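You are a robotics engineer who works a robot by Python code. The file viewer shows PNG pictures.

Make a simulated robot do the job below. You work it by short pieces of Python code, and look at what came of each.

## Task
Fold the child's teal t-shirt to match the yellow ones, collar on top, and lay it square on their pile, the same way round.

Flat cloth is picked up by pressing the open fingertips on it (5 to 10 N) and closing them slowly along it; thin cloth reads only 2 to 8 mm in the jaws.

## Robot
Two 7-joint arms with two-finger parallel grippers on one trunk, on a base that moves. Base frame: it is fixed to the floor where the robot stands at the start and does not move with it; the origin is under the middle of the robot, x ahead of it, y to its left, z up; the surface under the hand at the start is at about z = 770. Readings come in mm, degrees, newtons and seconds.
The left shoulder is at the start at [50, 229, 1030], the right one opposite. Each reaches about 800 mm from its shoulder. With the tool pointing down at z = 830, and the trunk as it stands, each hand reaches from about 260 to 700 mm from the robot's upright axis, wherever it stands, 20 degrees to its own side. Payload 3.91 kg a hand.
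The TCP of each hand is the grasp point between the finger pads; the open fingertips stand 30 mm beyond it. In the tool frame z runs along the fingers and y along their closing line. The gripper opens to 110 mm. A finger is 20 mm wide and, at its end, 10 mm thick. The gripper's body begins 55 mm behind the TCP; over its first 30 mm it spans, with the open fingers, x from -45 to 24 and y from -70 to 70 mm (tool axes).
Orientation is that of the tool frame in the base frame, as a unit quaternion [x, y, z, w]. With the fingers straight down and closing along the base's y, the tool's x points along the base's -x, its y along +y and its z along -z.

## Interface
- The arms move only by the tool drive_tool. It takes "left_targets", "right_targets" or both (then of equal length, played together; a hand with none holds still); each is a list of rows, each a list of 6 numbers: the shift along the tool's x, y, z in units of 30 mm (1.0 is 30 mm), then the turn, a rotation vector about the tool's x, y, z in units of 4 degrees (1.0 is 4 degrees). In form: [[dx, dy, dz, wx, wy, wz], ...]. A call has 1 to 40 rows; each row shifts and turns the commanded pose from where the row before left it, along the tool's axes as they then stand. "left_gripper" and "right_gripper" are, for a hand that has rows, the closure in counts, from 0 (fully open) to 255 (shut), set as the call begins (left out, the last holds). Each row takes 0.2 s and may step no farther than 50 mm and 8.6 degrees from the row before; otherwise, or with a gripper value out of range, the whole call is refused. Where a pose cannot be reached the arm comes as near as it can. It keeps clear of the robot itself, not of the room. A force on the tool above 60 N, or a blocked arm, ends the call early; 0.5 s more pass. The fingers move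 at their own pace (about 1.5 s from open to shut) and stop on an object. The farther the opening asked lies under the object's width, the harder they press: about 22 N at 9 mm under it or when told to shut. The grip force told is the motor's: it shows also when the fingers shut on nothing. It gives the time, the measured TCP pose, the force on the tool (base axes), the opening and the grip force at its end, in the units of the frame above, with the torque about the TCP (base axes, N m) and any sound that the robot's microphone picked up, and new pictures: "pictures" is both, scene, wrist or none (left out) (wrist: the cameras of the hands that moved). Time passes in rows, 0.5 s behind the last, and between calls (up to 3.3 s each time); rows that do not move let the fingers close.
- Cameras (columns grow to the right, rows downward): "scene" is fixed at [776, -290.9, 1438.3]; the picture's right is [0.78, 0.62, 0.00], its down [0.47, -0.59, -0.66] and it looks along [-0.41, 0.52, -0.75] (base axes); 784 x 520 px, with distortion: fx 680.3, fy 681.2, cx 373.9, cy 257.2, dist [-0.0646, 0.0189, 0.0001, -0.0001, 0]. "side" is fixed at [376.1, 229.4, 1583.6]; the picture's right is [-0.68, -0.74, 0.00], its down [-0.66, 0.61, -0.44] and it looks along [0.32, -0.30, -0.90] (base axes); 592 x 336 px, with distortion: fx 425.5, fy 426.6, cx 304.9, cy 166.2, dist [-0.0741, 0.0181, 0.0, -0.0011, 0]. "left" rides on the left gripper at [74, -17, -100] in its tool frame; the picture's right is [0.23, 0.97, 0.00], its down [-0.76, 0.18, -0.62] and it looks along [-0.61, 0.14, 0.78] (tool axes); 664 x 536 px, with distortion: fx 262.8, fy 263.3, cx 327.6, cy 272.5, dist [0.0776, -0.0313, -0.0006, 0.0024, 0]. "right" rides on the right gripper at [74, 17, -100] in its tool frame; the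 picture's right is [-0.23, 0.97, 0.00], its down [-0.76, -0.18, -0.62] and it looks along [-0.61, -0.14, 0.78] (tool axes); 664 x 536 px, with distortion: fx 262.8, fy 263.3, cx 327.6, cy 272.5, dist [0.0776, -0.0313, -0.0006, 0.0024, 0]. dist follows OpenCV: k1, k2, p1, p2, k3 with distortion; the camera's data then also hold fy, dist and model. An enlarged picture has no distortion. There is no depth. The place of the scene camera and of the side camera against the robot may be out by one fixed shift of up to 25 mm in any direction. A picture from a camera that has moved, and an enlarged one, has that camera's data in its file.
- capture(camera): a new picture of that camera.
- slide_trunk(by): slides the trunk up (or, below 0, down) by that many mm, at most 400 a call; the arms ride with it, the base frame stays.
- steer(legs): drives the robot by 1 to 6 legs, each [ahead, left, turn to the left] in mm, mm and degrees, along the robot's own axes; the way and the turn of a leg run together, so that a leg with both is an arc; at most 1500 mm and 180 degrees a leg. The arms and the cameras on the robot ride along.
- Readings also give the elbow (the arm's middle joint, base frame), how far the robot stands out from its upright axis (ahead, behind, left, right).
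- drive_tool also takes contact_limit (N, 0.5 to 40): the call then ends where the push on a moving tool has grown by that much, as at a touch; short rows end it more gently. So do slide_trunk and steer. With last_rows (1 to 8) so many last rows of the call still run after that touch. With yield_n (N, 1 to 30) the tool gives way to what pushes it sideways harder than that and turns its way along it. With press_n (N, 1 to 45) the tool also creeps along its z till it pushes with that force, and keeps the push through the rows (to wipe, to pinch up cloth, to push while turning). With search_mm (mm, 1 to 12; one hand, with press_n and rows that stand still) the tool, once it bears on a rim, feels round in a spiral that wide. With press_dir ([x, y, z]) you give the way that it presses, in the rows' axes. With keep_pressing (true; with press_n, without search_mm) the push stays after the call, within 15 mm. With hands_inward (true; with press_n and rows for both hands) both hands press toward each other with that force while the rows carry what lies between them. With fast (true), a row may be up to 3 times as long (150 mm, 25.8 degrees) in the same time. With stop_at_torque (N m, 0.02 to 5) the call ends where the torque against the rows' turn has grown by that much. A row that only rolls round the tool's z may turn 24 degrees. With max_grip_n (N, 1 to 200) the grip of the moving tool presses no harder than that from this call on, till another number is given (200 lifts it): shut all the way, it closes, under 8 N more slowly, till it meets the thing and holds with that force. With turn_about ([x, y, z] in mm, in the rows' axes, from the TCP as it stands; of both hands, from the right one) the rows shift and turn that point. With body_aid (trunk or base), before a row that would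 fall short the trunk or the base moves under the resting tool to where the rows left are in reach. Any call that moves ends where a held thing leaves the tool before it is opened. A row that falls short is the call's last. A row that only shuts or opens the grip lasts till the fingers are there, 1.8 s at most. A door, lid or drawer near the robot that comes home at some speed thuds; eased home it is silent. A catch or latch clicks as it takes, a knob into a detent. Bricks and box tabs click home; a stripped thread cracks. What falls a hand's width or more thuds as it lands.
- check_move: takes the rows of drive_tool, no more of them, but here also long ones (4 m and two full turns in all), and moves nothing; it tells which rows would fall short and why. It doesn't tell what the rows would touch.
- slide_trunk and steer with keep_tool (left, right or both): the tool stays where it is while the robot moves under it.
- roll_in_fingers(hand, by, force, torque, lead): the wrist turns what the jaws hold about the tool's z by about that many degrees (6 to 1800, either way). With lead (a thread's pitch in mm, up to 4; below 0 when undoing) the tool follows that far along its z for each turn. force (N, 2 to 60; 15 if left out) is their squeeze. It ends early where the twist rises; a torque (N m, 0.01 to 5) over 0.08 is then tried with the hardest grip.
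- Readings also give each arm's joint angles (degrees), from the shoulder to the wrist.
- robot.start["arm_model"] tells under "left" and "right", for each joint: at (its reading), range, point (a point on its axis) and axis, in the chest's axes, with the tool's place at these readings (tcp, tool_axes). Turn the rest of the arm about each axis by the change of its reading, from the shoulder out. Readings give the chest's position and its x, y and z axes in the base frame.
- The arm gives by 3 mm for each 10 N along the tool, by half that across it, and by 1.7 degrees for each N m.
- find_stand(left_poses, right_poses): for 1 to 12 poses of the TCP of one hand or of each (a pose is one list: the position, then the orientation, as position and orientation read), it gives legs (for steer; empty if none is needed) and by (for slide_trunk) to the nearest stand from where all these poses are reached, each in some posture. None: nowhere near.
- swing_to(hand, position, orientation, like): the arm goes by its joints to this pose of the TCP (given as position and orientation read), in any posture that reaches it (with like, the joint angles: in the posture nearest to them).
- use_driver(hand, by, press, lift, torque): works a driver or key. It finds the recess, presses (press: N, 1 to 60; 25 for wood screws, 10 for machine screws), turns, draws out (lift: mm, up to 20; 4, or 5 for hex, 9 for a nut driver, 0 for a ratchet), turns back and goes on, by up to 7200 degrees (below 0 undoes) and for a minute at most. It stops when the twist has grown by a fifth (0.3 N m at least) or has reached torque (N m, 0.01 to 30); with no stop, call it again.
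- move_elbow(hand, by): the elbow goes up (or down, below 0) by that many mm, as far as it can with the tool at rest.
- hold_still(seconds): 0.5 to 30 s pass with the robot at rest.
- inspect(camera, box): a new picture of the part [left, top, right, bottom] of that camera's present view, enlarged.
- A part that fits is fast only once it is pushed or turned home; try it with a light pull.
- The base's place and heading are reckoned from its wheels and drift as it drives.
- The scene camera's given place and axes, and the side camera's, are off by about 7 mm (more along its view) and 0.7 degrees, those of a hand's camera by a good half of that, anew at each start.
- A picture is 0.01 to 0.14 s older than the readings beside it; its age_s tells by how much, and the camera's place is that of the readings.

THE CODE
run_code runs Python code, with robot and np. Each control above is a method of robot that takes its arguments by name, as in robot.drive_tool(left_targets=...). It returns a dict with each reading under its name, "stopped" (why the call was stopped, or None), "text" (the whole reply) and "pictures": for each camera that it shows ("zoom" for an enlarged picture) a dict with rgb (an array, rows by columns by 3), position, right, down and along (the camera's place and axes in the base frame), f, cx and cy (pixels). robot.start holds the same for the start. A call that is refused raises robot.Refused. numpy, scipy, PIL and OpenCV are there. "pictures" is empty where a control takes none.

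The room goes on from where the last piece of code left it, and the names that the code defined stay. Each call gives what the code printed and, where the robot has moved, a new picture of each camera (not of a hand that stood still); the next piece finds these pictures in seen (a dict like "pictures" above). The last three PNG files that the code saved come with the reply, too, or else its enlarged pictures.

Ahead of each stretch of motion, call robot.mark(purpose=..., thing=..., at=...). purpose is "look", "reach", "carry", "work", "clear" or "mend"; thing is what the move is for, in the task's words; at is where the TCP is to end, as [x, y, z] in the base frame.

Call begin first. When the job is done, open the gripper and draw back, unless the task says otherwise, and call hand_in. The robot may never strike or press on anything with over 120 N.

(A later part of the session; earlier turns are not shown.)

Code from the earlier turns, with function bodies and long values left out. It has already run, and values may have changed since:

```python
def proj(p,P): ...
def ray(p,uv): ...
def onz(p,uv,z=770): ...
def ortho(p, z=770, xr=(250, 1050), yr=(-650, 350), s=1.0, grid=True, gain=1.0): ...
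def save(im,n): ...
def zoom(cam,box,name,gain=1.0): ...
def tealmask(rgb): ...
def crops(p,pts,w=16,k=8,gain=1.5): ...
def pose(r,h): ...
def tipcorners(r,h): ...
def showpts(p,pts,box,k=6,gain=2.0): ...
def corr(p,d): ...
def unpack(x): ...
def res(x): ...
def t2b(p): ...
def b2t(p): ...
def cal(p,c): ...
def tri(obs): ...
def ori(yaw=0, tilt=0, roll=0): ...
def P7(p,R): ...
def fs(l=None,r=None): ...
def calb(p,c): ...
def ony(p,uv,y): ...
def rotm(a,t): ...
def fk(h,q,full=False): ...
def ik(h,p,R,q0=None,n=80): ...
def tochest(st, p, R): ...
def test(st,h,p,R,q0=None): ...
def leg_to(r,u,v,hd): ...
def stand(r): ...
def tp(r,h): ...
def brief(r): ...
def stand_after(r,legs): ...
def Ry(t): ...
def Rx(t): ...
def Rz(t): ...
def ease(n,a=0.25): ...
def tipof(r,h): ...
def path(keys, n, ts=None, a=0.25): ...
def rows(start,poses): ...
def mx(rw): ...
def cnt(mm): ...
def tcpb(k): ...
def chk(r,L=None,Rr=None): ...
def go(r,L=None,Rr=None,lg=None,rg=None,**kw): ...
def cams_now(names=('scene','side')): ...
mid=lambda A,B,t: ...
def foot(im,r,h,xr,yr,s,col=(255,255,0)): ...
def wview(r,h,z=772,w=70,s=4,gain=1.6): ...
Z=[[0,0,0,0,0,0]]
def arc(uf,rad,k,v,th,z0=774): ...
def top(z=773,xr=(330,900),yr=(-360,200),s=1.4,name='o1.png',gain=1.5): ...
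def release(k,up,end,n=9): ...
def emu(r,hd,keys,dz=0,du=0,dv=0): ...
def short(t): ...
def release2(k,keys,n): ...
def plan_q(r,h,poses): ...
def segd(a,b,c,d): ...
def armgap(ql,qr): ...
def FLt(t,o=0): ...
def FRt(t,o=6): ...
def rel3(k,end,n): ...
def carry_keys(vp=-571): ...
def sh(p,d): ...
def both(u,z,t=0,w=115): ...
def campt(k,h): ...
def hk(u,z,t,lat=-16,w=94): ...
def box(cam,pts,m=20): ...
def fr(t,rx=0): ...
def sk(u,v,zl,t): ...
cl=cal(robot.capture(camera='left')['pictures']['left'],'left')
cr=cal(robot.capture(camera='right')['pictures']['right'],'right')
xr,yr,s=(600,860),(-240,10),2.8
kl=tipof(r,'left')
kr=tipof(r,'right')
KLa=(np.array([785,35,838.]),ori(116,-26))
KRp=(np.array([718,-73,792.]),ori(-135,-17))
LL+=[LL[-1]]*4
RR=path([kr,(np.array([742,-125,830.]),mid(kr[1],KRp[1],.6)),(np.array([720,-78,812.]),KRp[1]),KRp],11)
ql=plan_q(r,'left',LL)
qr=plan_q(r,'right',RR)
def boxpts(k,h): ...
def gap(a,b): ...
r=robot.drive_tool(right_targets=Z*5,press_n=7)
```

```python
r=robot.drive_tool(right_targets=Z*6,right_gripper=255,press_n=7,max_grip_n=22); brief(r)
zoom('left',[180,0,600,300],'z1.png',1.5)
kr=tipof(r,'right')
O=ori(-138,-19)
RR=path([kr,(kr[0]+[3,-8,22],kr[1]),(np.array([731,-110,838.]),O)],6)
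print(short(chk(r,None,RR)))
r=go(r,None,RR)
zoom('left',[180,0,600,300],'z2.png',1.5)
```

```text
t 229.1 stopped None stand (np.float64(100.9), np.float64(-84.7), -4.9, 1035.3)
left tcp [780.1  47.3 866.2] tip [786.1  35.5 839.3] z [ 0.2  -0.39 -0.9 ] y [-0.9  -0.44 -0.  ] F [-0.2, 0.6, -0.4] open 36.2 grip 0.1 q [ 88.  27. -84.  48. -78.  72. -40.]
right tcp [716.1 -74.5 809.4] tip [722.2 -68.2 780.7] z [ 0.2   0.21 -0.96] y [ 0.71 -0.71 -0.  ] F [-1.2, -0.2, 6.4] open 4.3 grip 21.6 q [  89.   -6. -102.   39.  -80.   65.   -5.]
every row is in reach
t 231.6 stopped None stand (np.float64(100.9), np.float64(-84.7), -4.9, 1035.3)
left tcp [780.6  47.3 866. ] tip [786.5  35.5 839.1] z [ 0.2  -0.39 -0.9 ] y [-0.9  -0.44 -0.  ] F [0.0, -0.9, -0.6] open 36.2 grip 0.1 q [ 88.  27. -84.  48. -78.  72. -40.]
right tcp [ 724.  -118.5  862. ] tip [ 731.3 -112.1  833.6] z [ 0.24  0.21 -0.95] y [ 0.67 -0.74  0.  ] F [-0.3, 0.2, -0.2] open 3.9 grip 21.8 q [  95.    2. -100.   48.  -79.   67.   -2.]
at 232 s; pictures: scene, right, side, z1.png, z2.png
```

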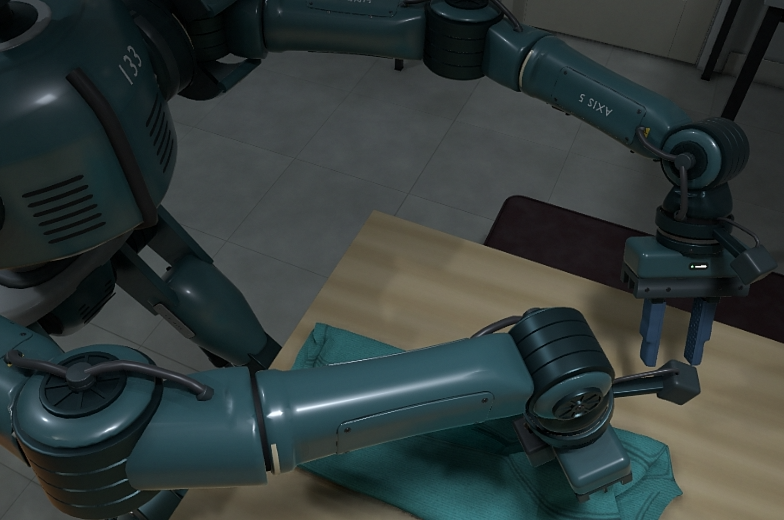

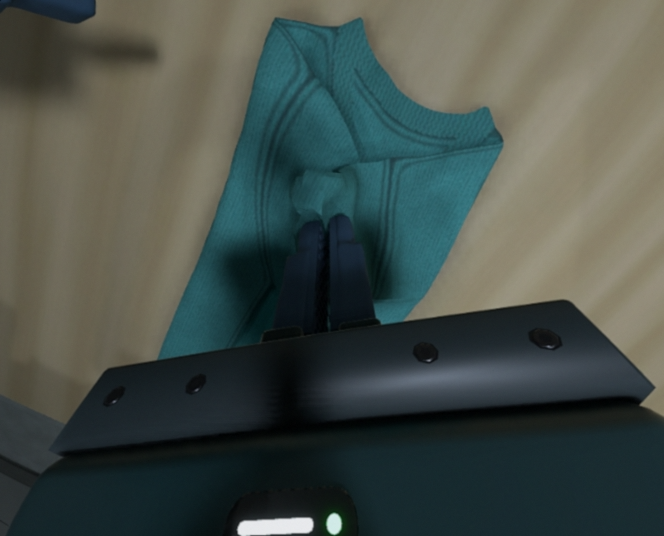

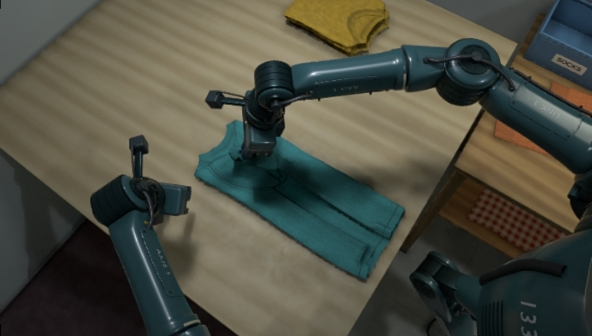

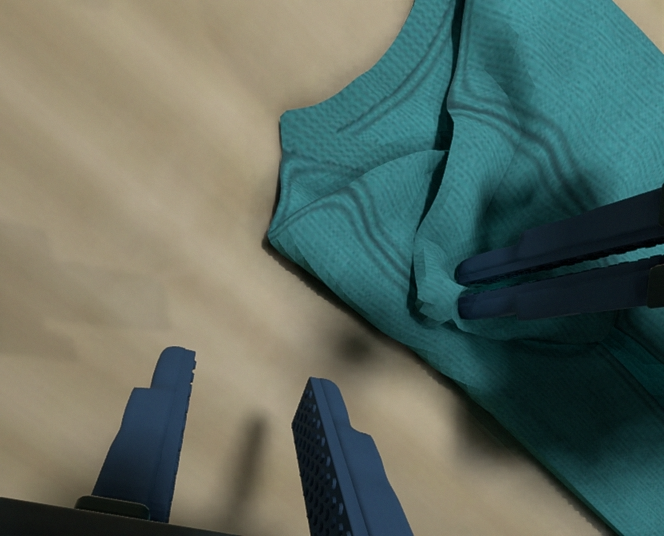

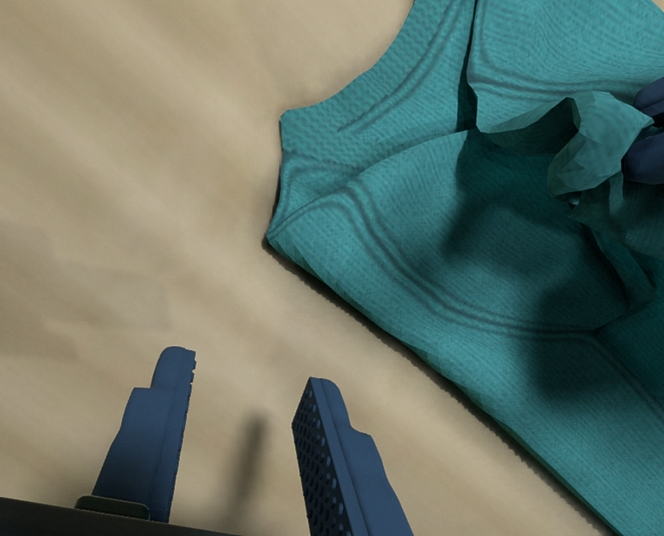

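```python
kr=tipof(r,'right')
RR=path([kr,(np.array([737,-155,872.]),ori(-139,-18)),(np.array([742,-200,882.]),ori(-140,-16)),(np.array([744,-226,866.]),ori(-140,-15))],10)
print(short(chk(r,None,RR)))
r=go(r,None,RR)
c=top(778,(330,900),(-380,200),1.4)
zoom('left',[300,0,664,260],'z2.png',1.5)
```

```text
every row is in reach
t 233.9 stopped None stand (np.float64(100.9), np.float64(-84.7), -4.9, 1035.3)
left tcp [780.5  47.2 865.9] tip [786.5  35.4 839. ] z [ 0.2  -0.39 -0.9 ] y [-0.9  -0.44 -0.  ] F [-0.2, 0.6, -0.7] open 36.2 grip 0.1 q [ 88.  27. -84.  48. -78.  72. -40.]
right tcp [ 737.2 -231.5  894.6] tip [ 743.1 -226.3  865.7] z [ 0.2   0.17 -0.96] y [ 0.64 -0.77 -0.01] F [-0.6, -0.3, -0.5] open 3.9 grip 22.0 q [ 98.  12. -98.  47. -77.  75. -11.]
at 234 s; pictures: scene, right, side, o1.png, z2.png
```

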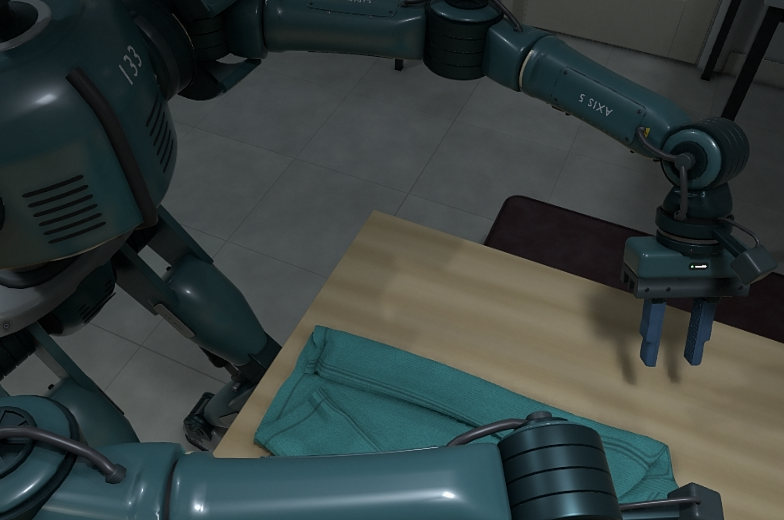

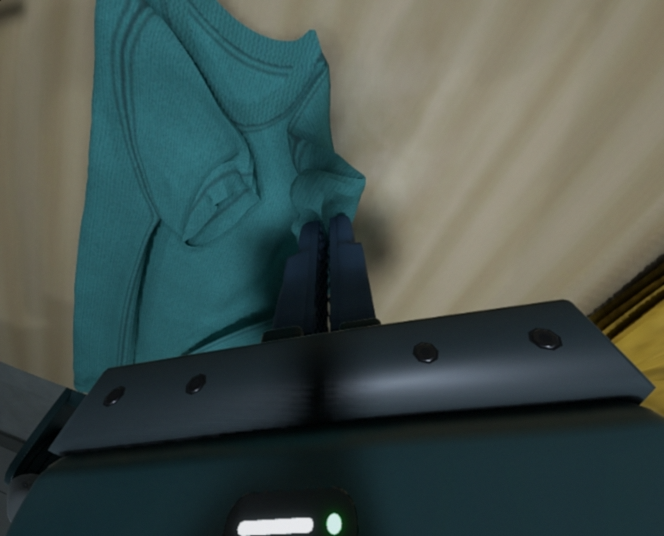

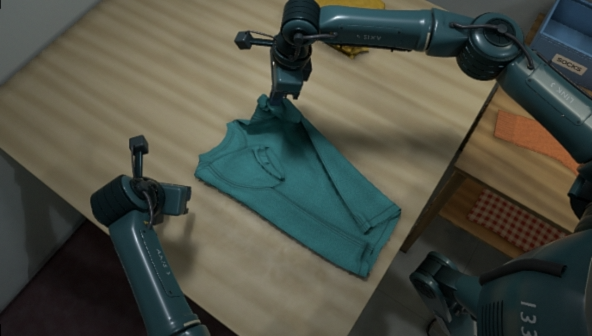

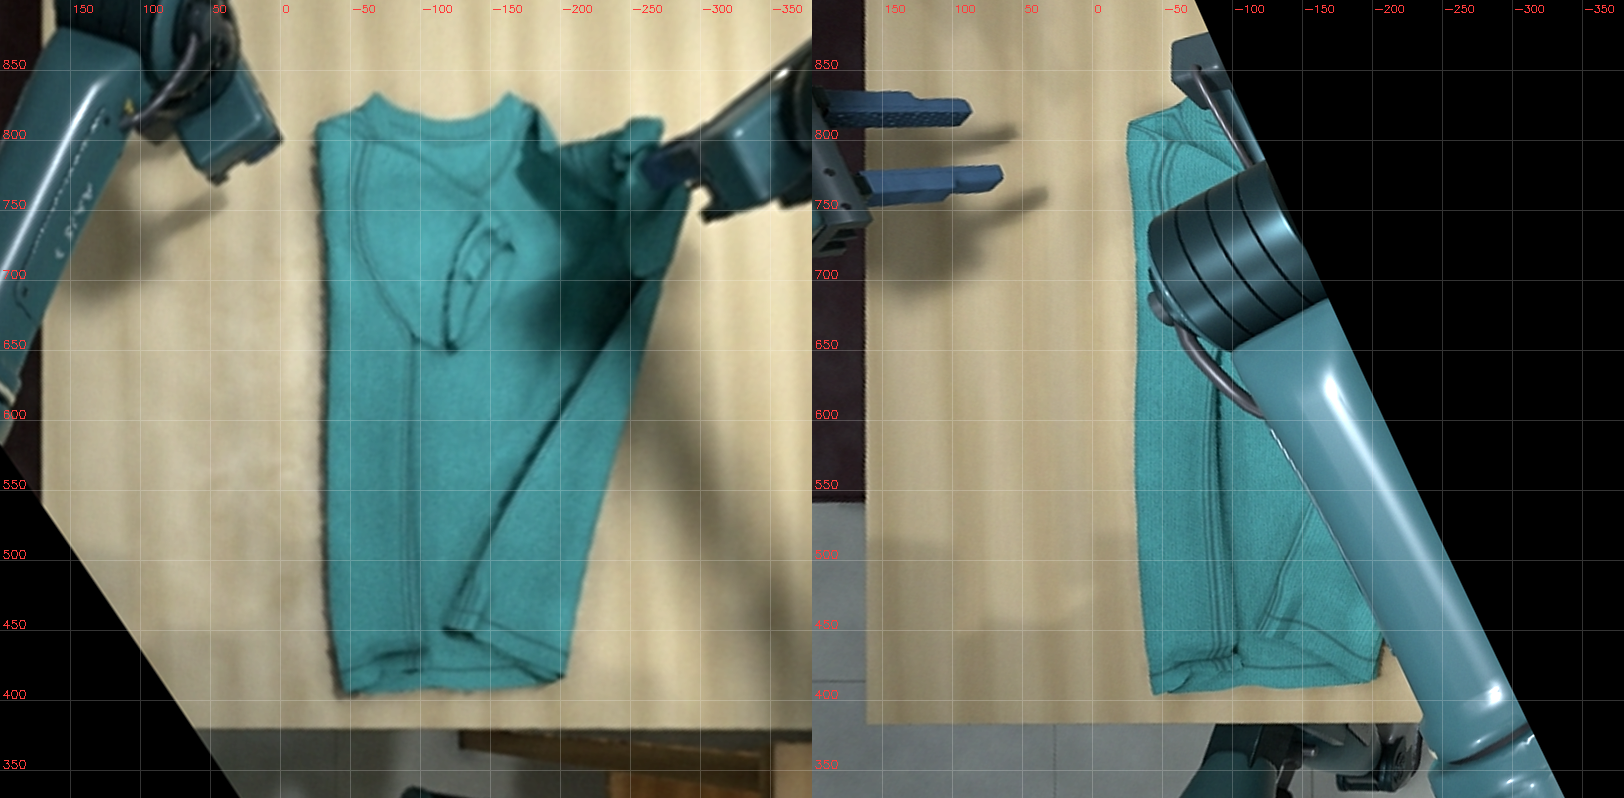

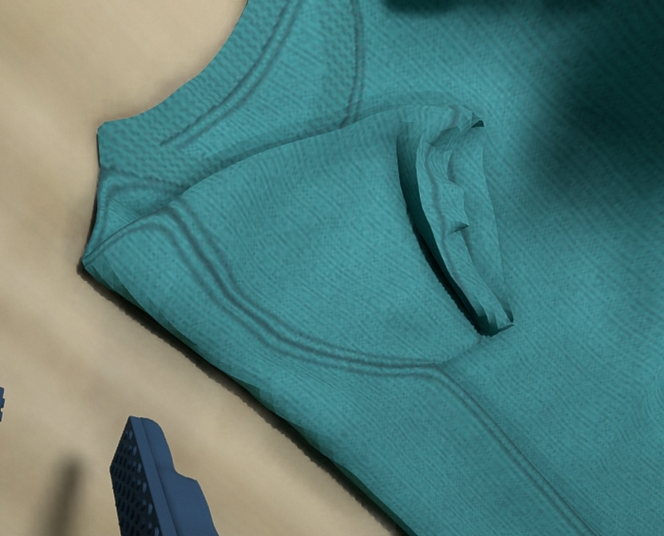

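```python
kl=tipof(r,'left'); kr=tipof(r,'right')
KLh=(np.array([470,-146,822.]),ori(64,-14))
LL=path([kl,(np.array([660,15,865.]),mid(kl[1],KLh[1],.35)),(np.array([510,-90,855.]),mid(kl[1],KLh[1],.85)),KLh],18)
print(mx(rows(kl,LL)),short(chk(r,LL)))
ql=plan_q(r,'left',LL); qR=np.array(r['right_joint angles']); print([armgap(a[0],qR) for a in ql]); print([gap(a,kr) for a in LL])
robot.mark(purpose='mend',thing='teal t-shirt: right hem corner out of place',at=tcpb(KLh))
r=go(r,LL,None,lg=31)
save(wview(r,'left',777,85,4.4),'w1.png')
```

```text
(np.float64(30.4), np.float64(4.2)) every row is in reach
[278, 276, 274, 270, 267, 266, 266, 266, 264, 264, 264, 266, 270, 266, 255, 247, 241, 239]
[184, 183, 181, 173, 158, 147, 141, 129, 120, 118, 119, 118, 113, 106, 104, 103, 102, 102]
t 238.0 stopped None stand (np.float64(100.9), np.float64(-84.7), -4.9, 1033.6)
left tcp [ 470.6 -139.7  850.4] tip [ 467.4 -146.3  821.3] z [-0.11 -0.22 -0.97] y [-0.9   0.44  0.  ] F [-0.5, 0.7, 0.7] open 31.1 grip 0.1 q [ 90.  21. -90. 106. -83.  77. -27.]
right tcp [ 737.1 -231.   894.6] tip [ 743.1 -225.9  865.7] z [ 0.2   0.17 -0.96] y [ 0.64 -0.77 -0.  ] F [0.1, -0.6, 0.0] open 3.9 grip 22.1 q [  98.   12. -100.   47.  -76.   75.  -11.]
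at 238 s; pictures: scene, left, side, w1.png
```

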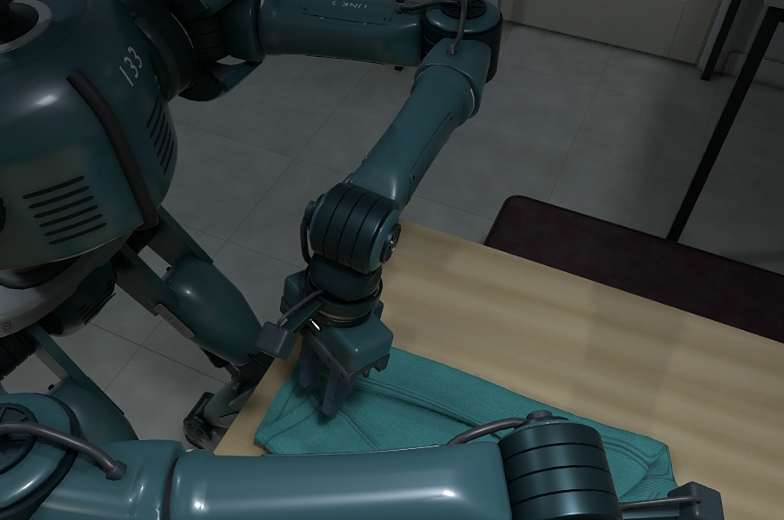

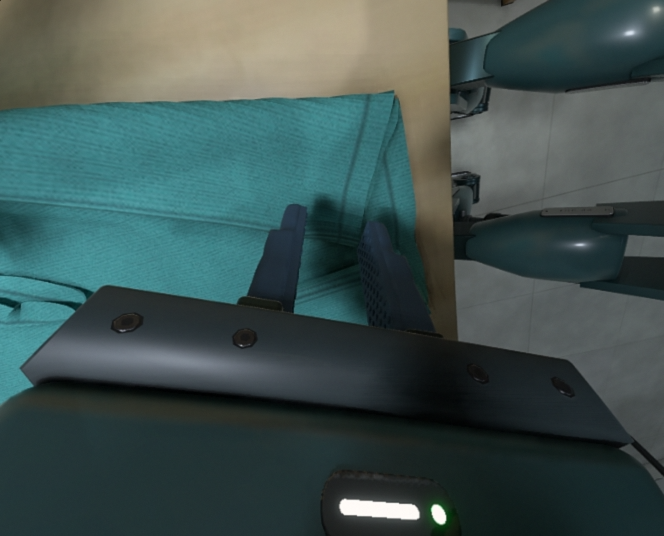

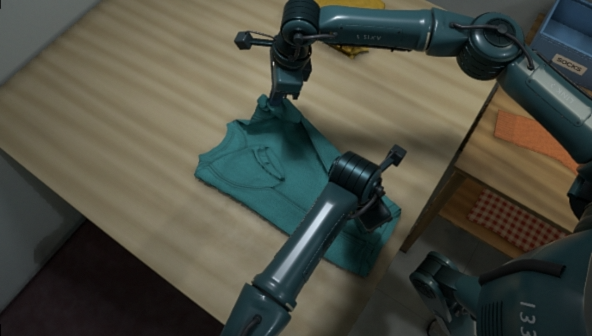

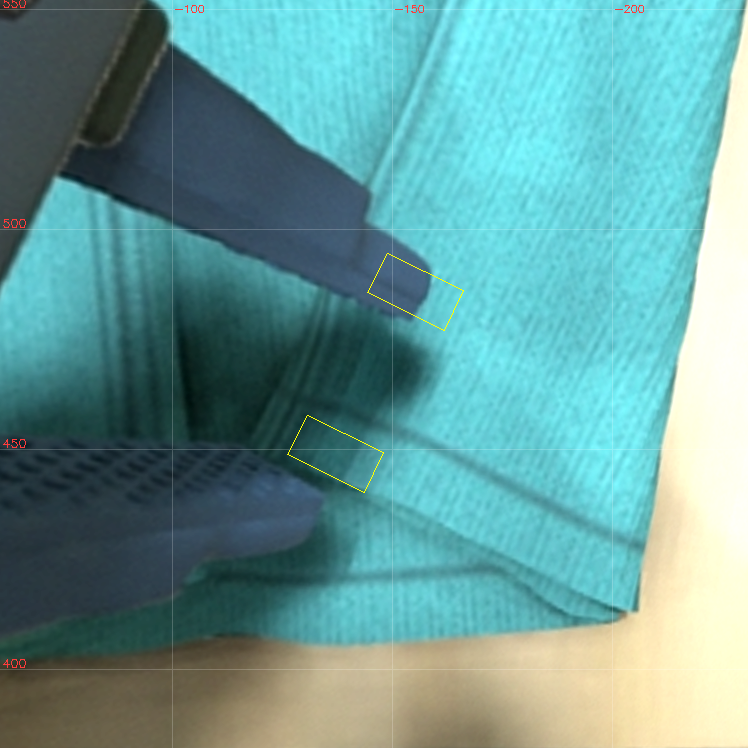

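```python
kl=tipof(r,'left')
KLp=(np.array([471,-143,783.]),ori(66,-12))
r=go(r,path([kl,KLp],5),None,lg=26)
r=robot.drive_tool(left_targets=Z*4,press_n=7); brief(r)
im0=wview(r,'left',777,60,5)
r=robot.drive_tool(left_targets=Z*6,left_gripper=255,press_n=7,max_grip_n=22); brief(r)
save(np.hstack([im0,wview(r,'left',777,60,5)]),'w1.png')
```

```text
t 239.4 stopped None stand (np.float64(100.9), np.float64(-84.7), -4.9, 1033.6)
left tcp [ 474.8 -137.2  811.3] tip [ 472.2 -142.9  782. ] z [-0.09 -0.19 -0.98] y [-0.91  0.41  0.  ] F [-0.5, -0.8, -0.3] open 25.9 grip 0.0 q [ 88.  20. -94. 105. -88.  75. -25.]
right tcp [ 737.1 -231.   894.7] tip [ 743.1 -226.   865.7] z [ 0.2   0.17 -0.97] y [ 0.64 -0.77 -0.  ] F [0.3, -0.6, -0.2] open 3.9 grip 22.2 q [  98.   12. -100.   47.  -76.   75.  -11.]
t 240.5 stopped None stand (np.float64(100.9), np.float64(-84.7), -4.9, 1033.7)
left tcp [ 474.5 -137.7  806.7] tip [ 471.9 -143.4  777.4] z [-0.08 -0.19 -0.98] y [-0.91  0.41 -0.  ] F [-0.3, 1.0, 6.0] open 25.9 grip 0.1 q [ 87.  20. -95. 105. -89.  74. -24.]
right tcp [ 736.3 -229.2  894.2] tip [ 742.2 -224.   865.3] z [ 0.2   0.17 -0.96] y [ 0.64 -0.77 -0.01] F [0.0, -0.9, 0.0] open 3.9 grip 22.1 q [  98.   12. -100.   47.  -76.   75.  -11.]
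t 242.7 stopped None stand (np.float64(100.9), np.float64(-84.7), -4.9, 1033.6)
left tcp [ 473.3 -137.1  805.3] tip [ 470.9 -142.6  775.9] z [-0.08 -0.18 -0.98] y [-0.91  0.41 -0.  ] F [-0.6, 0.7, 7.1] open 2.5 grip 14.4 q [ 87.  20. -95. 105. -89.  75. -24.]
right tcp [ 736.3 -229.3  894.1] tip [ 742.2 -224.2  865.1] z [ 0.2   0.17 -0.97] y [ 0.64 -0.77 -0.  ] F [0.5, 0.8, -0.1] open 3.9 grip 21.8 q [  98.   12. -100.   47.  -76.   75.  -11.]
at 243 s; pictures: scene, left, side, w1.png
```

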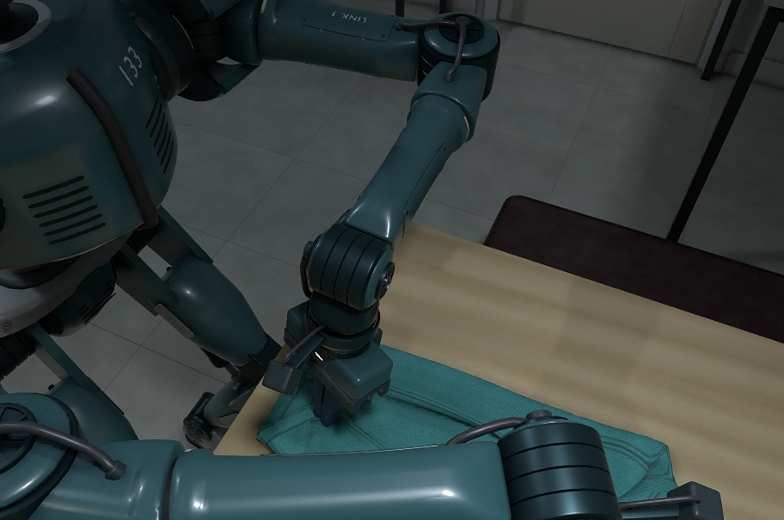

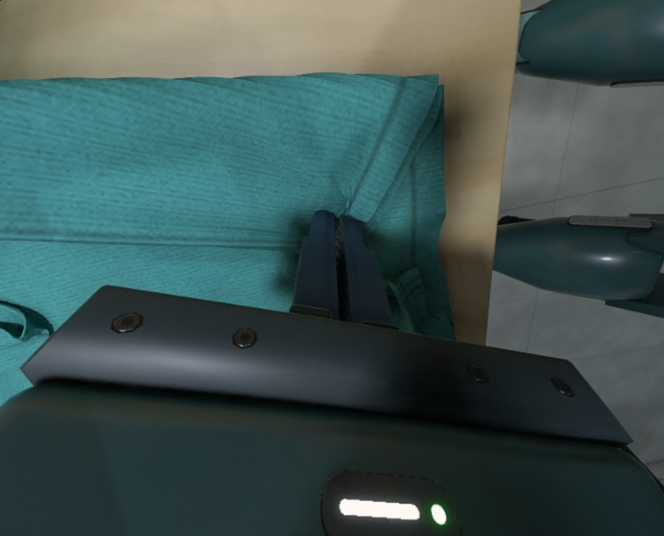

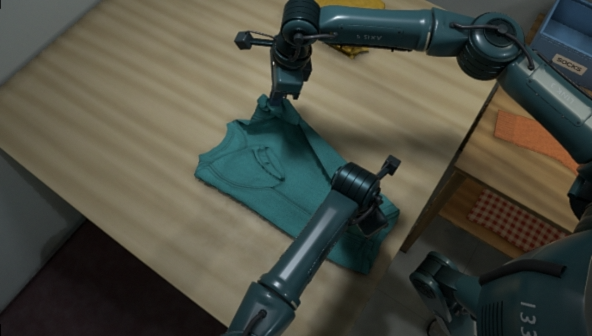

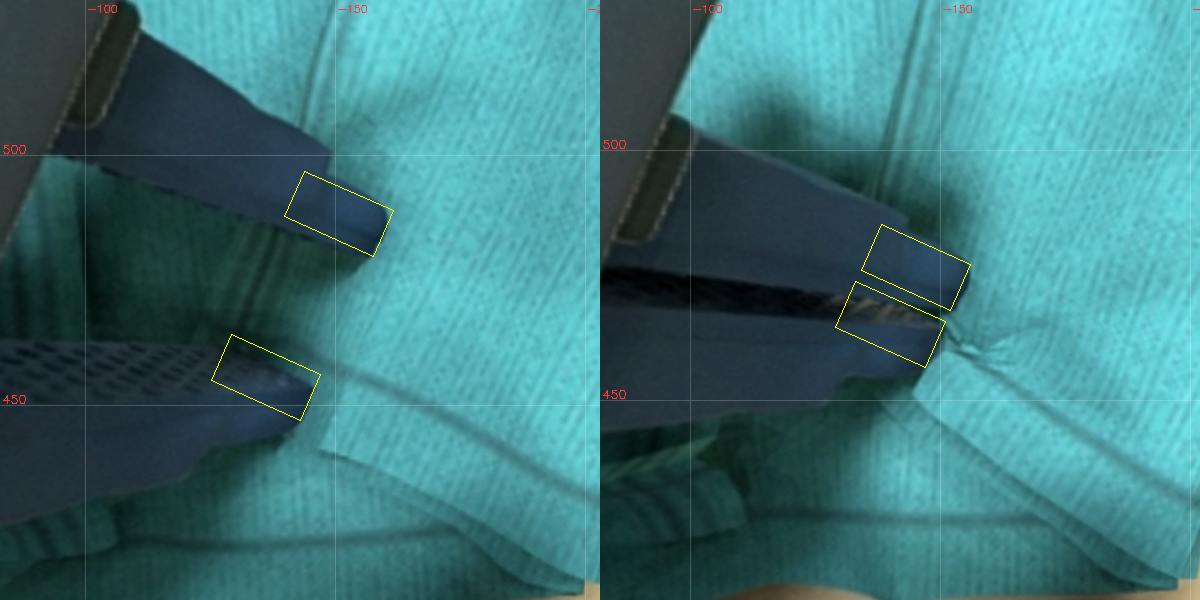

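```python
kl=tipof(r,'left'); kr=tipof(r,'right')
Lap=(np.array([436,-228,822.]),ori(88,-14)); Rap=(np.array([727,-220,860.]),ori(-138,-15))
LL=path([kl,(np.array([464,-156,806.]),mid(kl[1],Lap[1],.3)),(np.array([446,-196,828.]),mid(kl[1],Lap[1],.7)),Lap],11)
RR=path([kr,Rap],11)
print(short(chk(r,LL,RR)))
ql=plan_q(r,'left',LL); qr=plan_q(r,'right',RR); print([armgap(a[0],b[0]) for a,b in zip(ql,qr)]); print([gap(a,b) for a,b in zip(LL,RR)])
robot.mark(purpose='mend',thing='teal t-shirt: lay the right side in again',at=tcpb(Rap))
r=go(r,LL,RR)
c=top(776,(330,900),(-380,200),1.4)
```

```text
every row is in reach
[250, 247, 242, 238, 232, 224, 217, 211, 205, 201, 200]
[105, 104, 101, 100, 99, 98, 98, 99, 100, 102, 102]
t 245.3 stopped None stand (np.float64(100.9), np.float64(-84.7), -4.9, 1033.6)
left tcp [ 436.6 -221.4  847.8] tip [ 436.4 -228.9  818.8] z [-0.01 -0.25 -0.97] y [-1.    0.04 -0.  ] F [0.0, -0.2, -0.2] open 2.0 grip 14.2 q [ 91.   6. -91. 103. -92.  74.  10.]
right tcp [ 722.2 -224.8  889. ] tip [ 728.1 -219.7  860. ] z [ 0.2   0.17 -0.97] y [ 0.67 -0.74  0.  ] F [-0.2, 0.8, -0.5] open 3.9 grip 21.6 q [  99.   15. -100.   54.  -77.   74.   -9.]
at 245 s; pictures: scene, right, left, side, o1.png
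```

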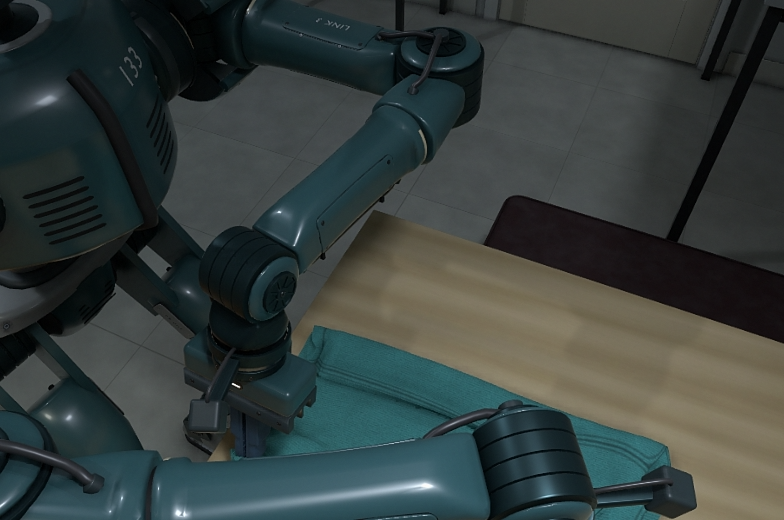

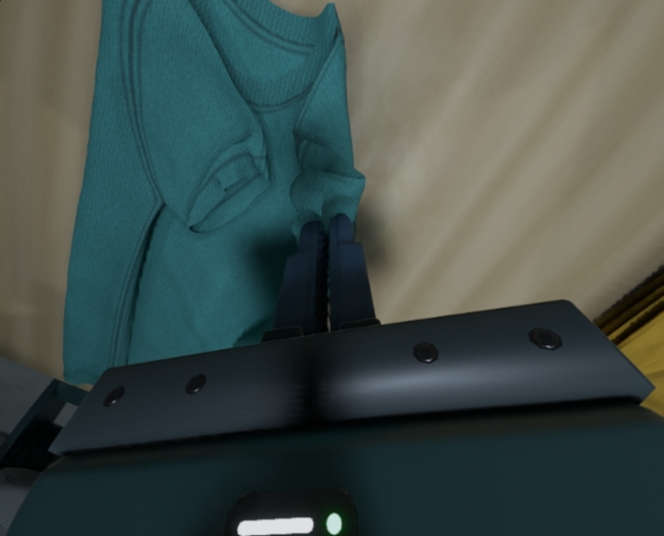

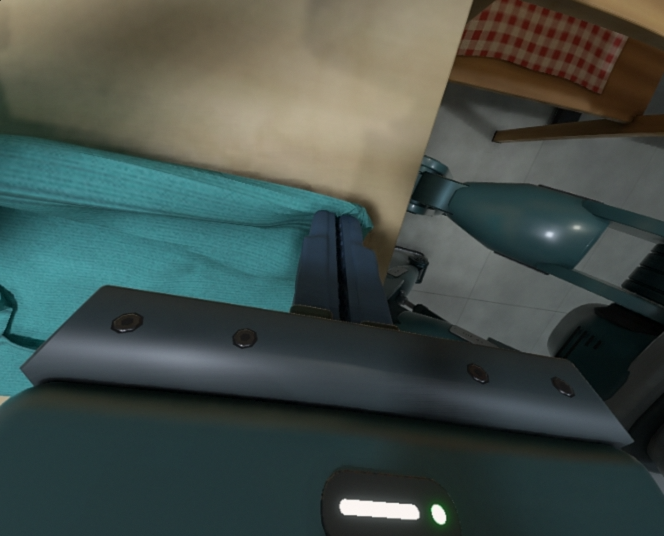

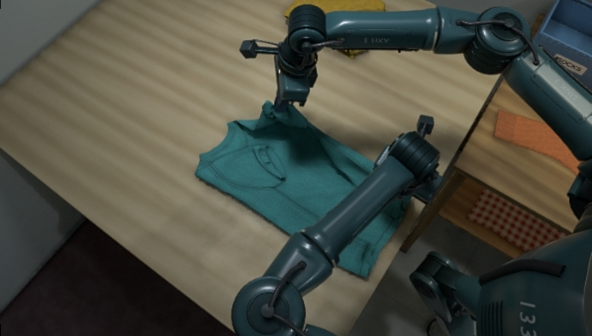

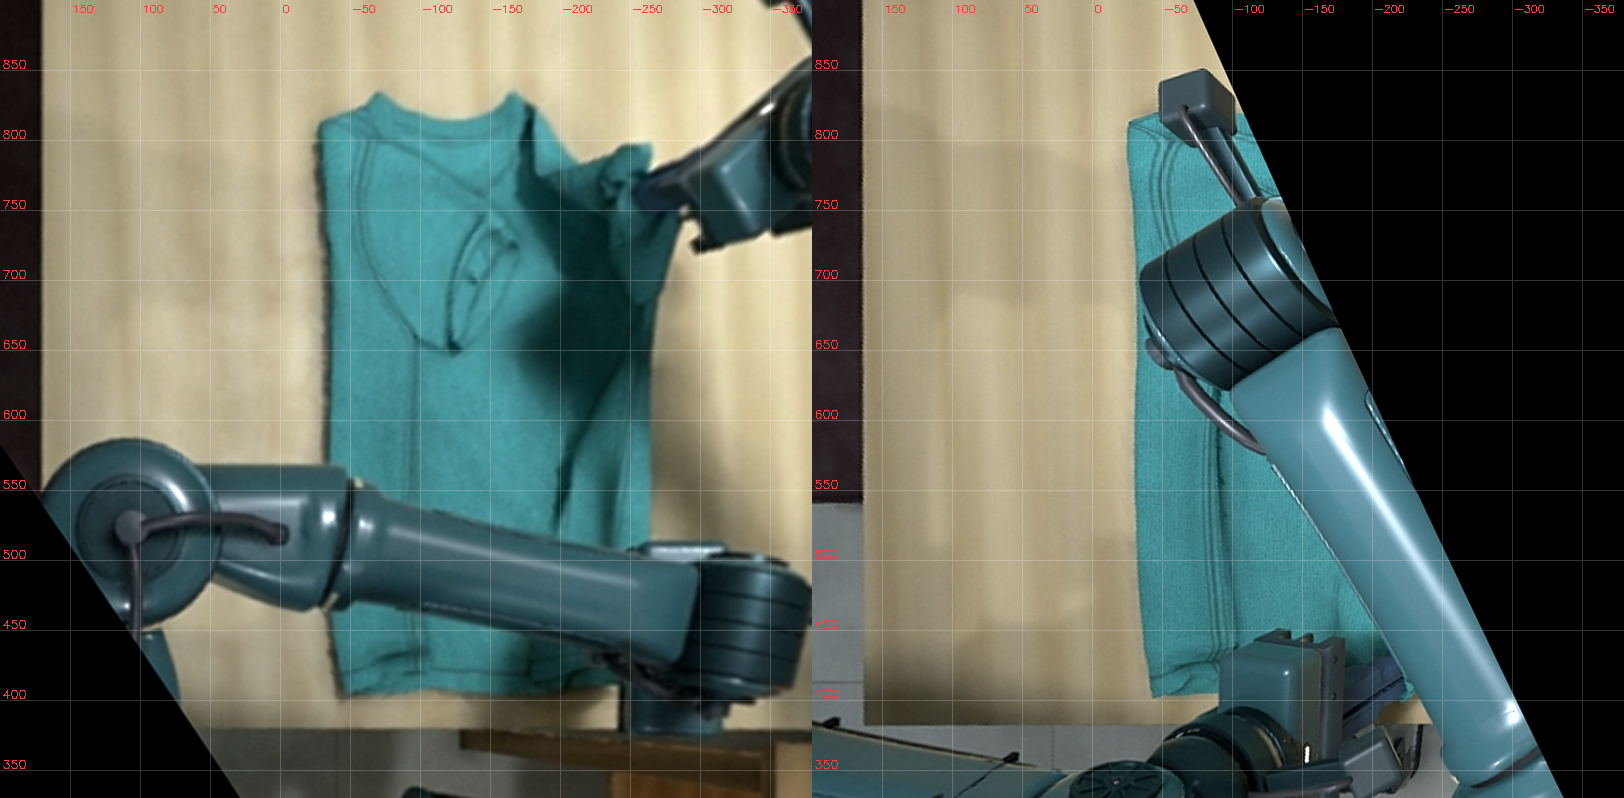

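```python
kl=tipof(r,'left'); kr=tipof(r,'right')
Lo=(np.array([448,-256,808.]),ori(90,-16)); Ro=(np.array([746,-262,832.]),ori(-138,-13))
LL=path([kl,Lo],7); RR=path([kr,(np.array([741,-240,853.]),ori(-138,-14)),Ro],7)
print(short(chk(r,LL,RR)))
r=go(r,LL,RR)
c=top(776,(330,900),(-380,200),1.4)
```

```text
every row is in reach
t 247.1 stopped None stand (np.float64(100.9), np.float64(-84.7), -4.9, 1033.6)
left tcp [ 448.4 -247.9  837. ] tip [ 448.2 -256.   808.1] z [-0.01 -0.27 -0.96] y [-1.    0.    0.01] F [0.0, -0.6, 0.0] open 2.0 grip 14.2 q [ 90.   2. -92.  96. -93.  72.   9.]
right tcp [ 741.3 -267.2  861.4] tip [ 746.2 -262.7  832.1] z [ 0.16  0.15 -0.98] y [ 0.67 -0.74 -0.  ] F [0.2, 0.1, 0.0] open 3.9 grip 21.6 q [  95.   14. -100.   43.  -76.   75.  -19.]
at 247 s; pictures: scene, right, left, side, o1.png
```

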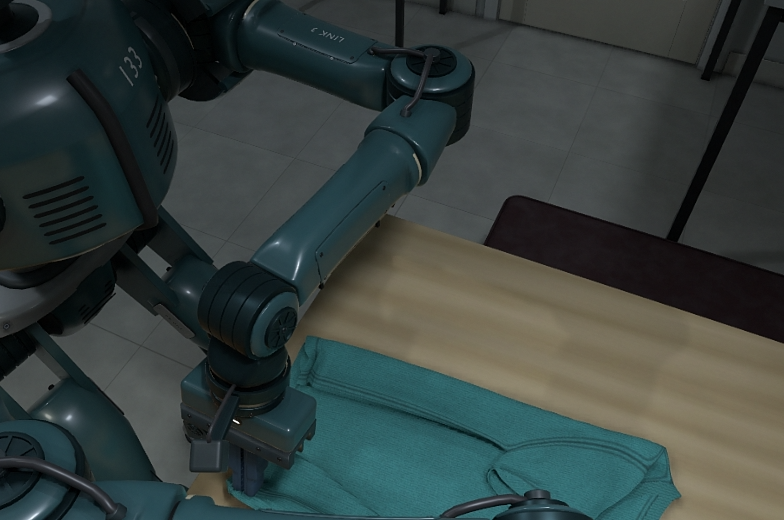

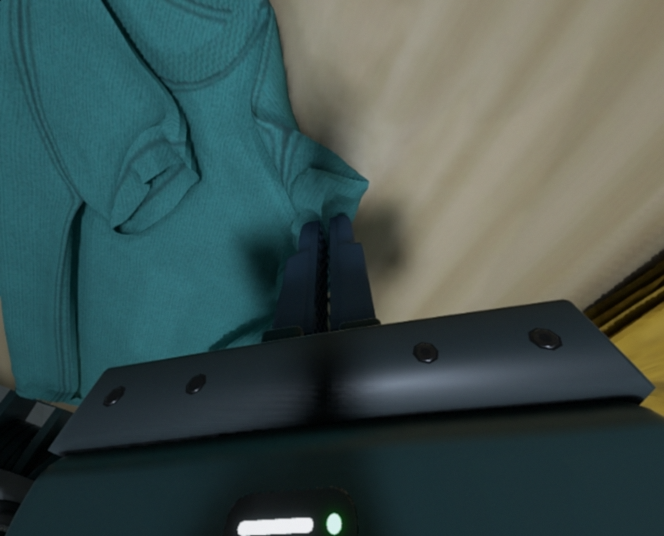

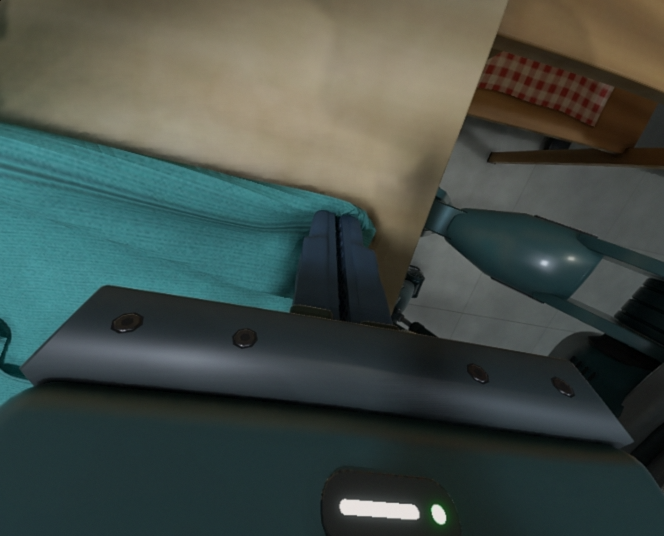

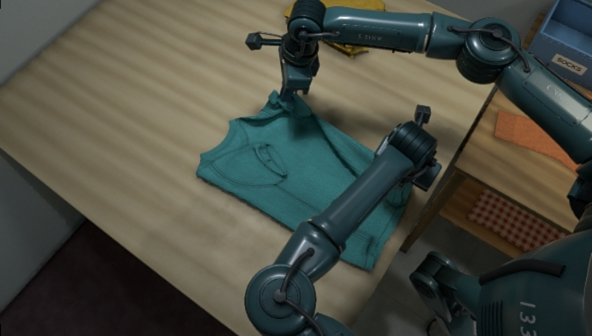

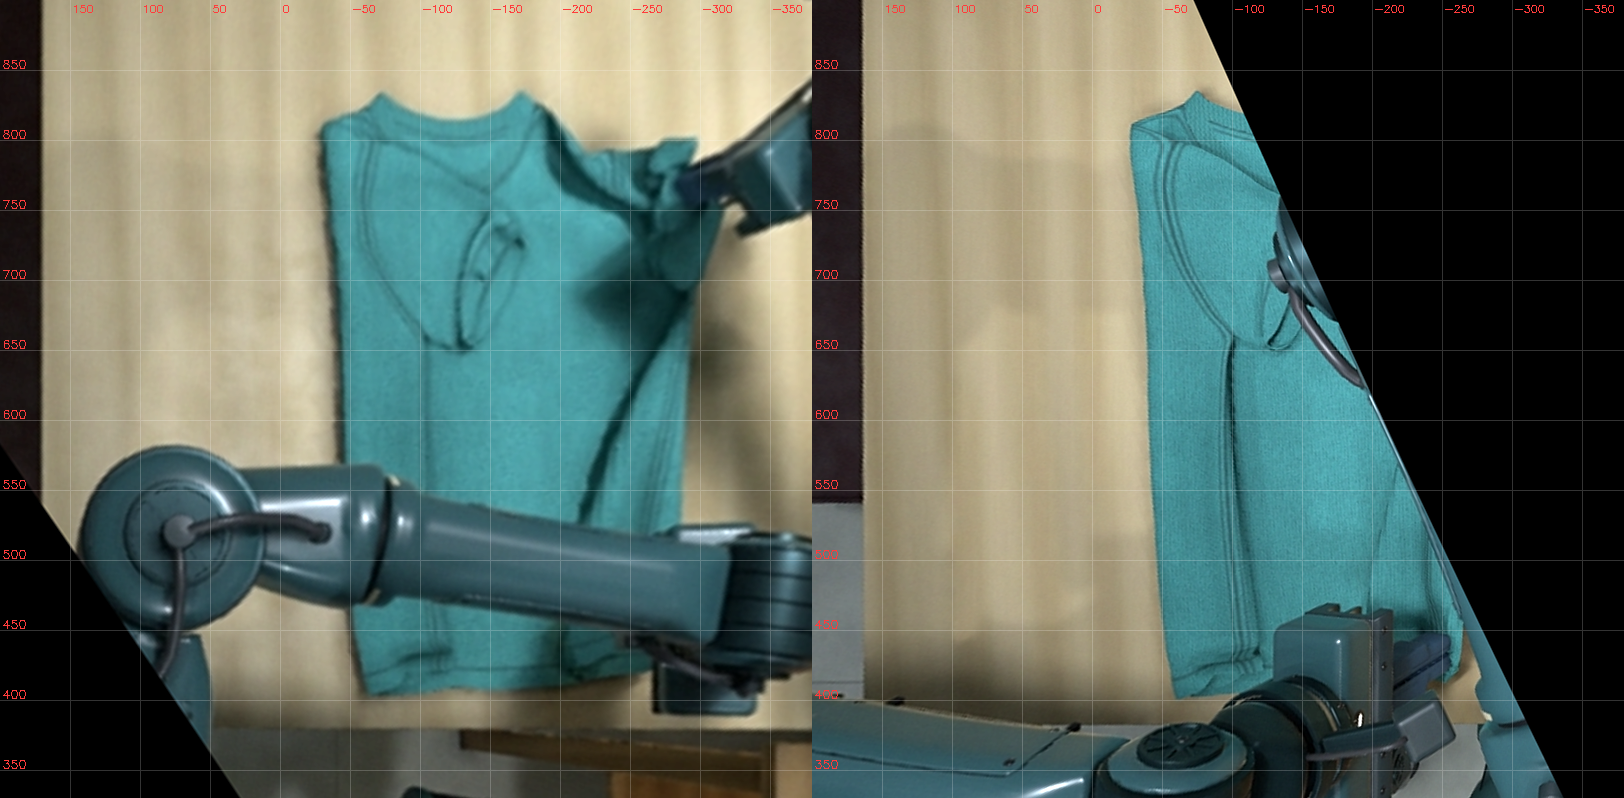

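```python
kl=tipof(r,'left'); kr=tipof(r,'right')
Lend=(np.array([457,-186,785.]),ori(94,-6)); Rend=(np.array([750,-139,793.]),ori(-137,-17))
LL=path([kl,(np.array([459,-240,818.]),ori(92,-13)),(np.array([458,-205,810.]),ori(93,-9)),Lend],15,ts=[0,.3,.68,1],a=.2)
RR=path([kr,(np.array([755,-218,849.]),ori(-137,-15)),(np.array([753,-162,832.]),ori(-137,-17)),Rend],15,ts=[0,.3,.68,1],a=.2)
print(short(chk(r,LL,RR)))
ql=plan_q(r,'left',LL); qr=plan_q(r,'right',RR); print([armgap(a[0],b[0]) for a,b in zip(ql,qr)]); print([gap(a,b) for a,b in zip(LL,RR)])
robot.mark(purpose='mend',thing='teal t-shirt: lay the right side in again',at=tcpb(Rend))
r=go(r,LL,RR)
c=top(778,(330,900),(-380,200),1.4)
cl=cal(robot.capture(camera='left')['pictures']['left'],'left'); cr=cal(robot.capture(camera='right')['pictures']['right'],'right')
xr,yr,s=(370,870),(-290,0),1.9
save(np.hstack([foot(ortho(x,779,xr,yr,s,gain=1.6),r,h,xr,yr,s) for x,h in((cl,'left'),(cr,'right'))]),'w1.png')
```

```text
every row is in reach
[185, 181, 175, 167, 163, 158, 155, 153, 150, 148, 145, 143, 141, 140, 139]
[112, 111, 109, 108, 107, 107, 107, 105, 104, 103, 103, 103, 103, 103, 103]
t 250.6 stopped None stand (np.float64(100.9), np.float64(-84.7), -4.9, 1033.6)
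left tcp [ 457.3 -182.3  814.7] tip [ 457.6 -185.7  784.9] z [ 0.01 -0.11 -0.99] y [-1.   -0.07 -0.  ] F [1.0, 0.2, 0.8] open 2.0 grip 13.4 q [ 90.   9. -96. 102. -92.  78.  13.]
right tcp [ 744.5 -145.9  822.3] tip [ 750.9 -139.9  793.6] z [ 0.22  0.2  -0.96] y [ 0.68 -0.73  0.  ] F [-0.5, -0.5, 0.1] open 3.9 grip 22.2 q [  90.   -0. -100.   37.  -79.   67.  -12.]
at 251 s; pictures: scene, right, left, side, o1.png, w1.png
```

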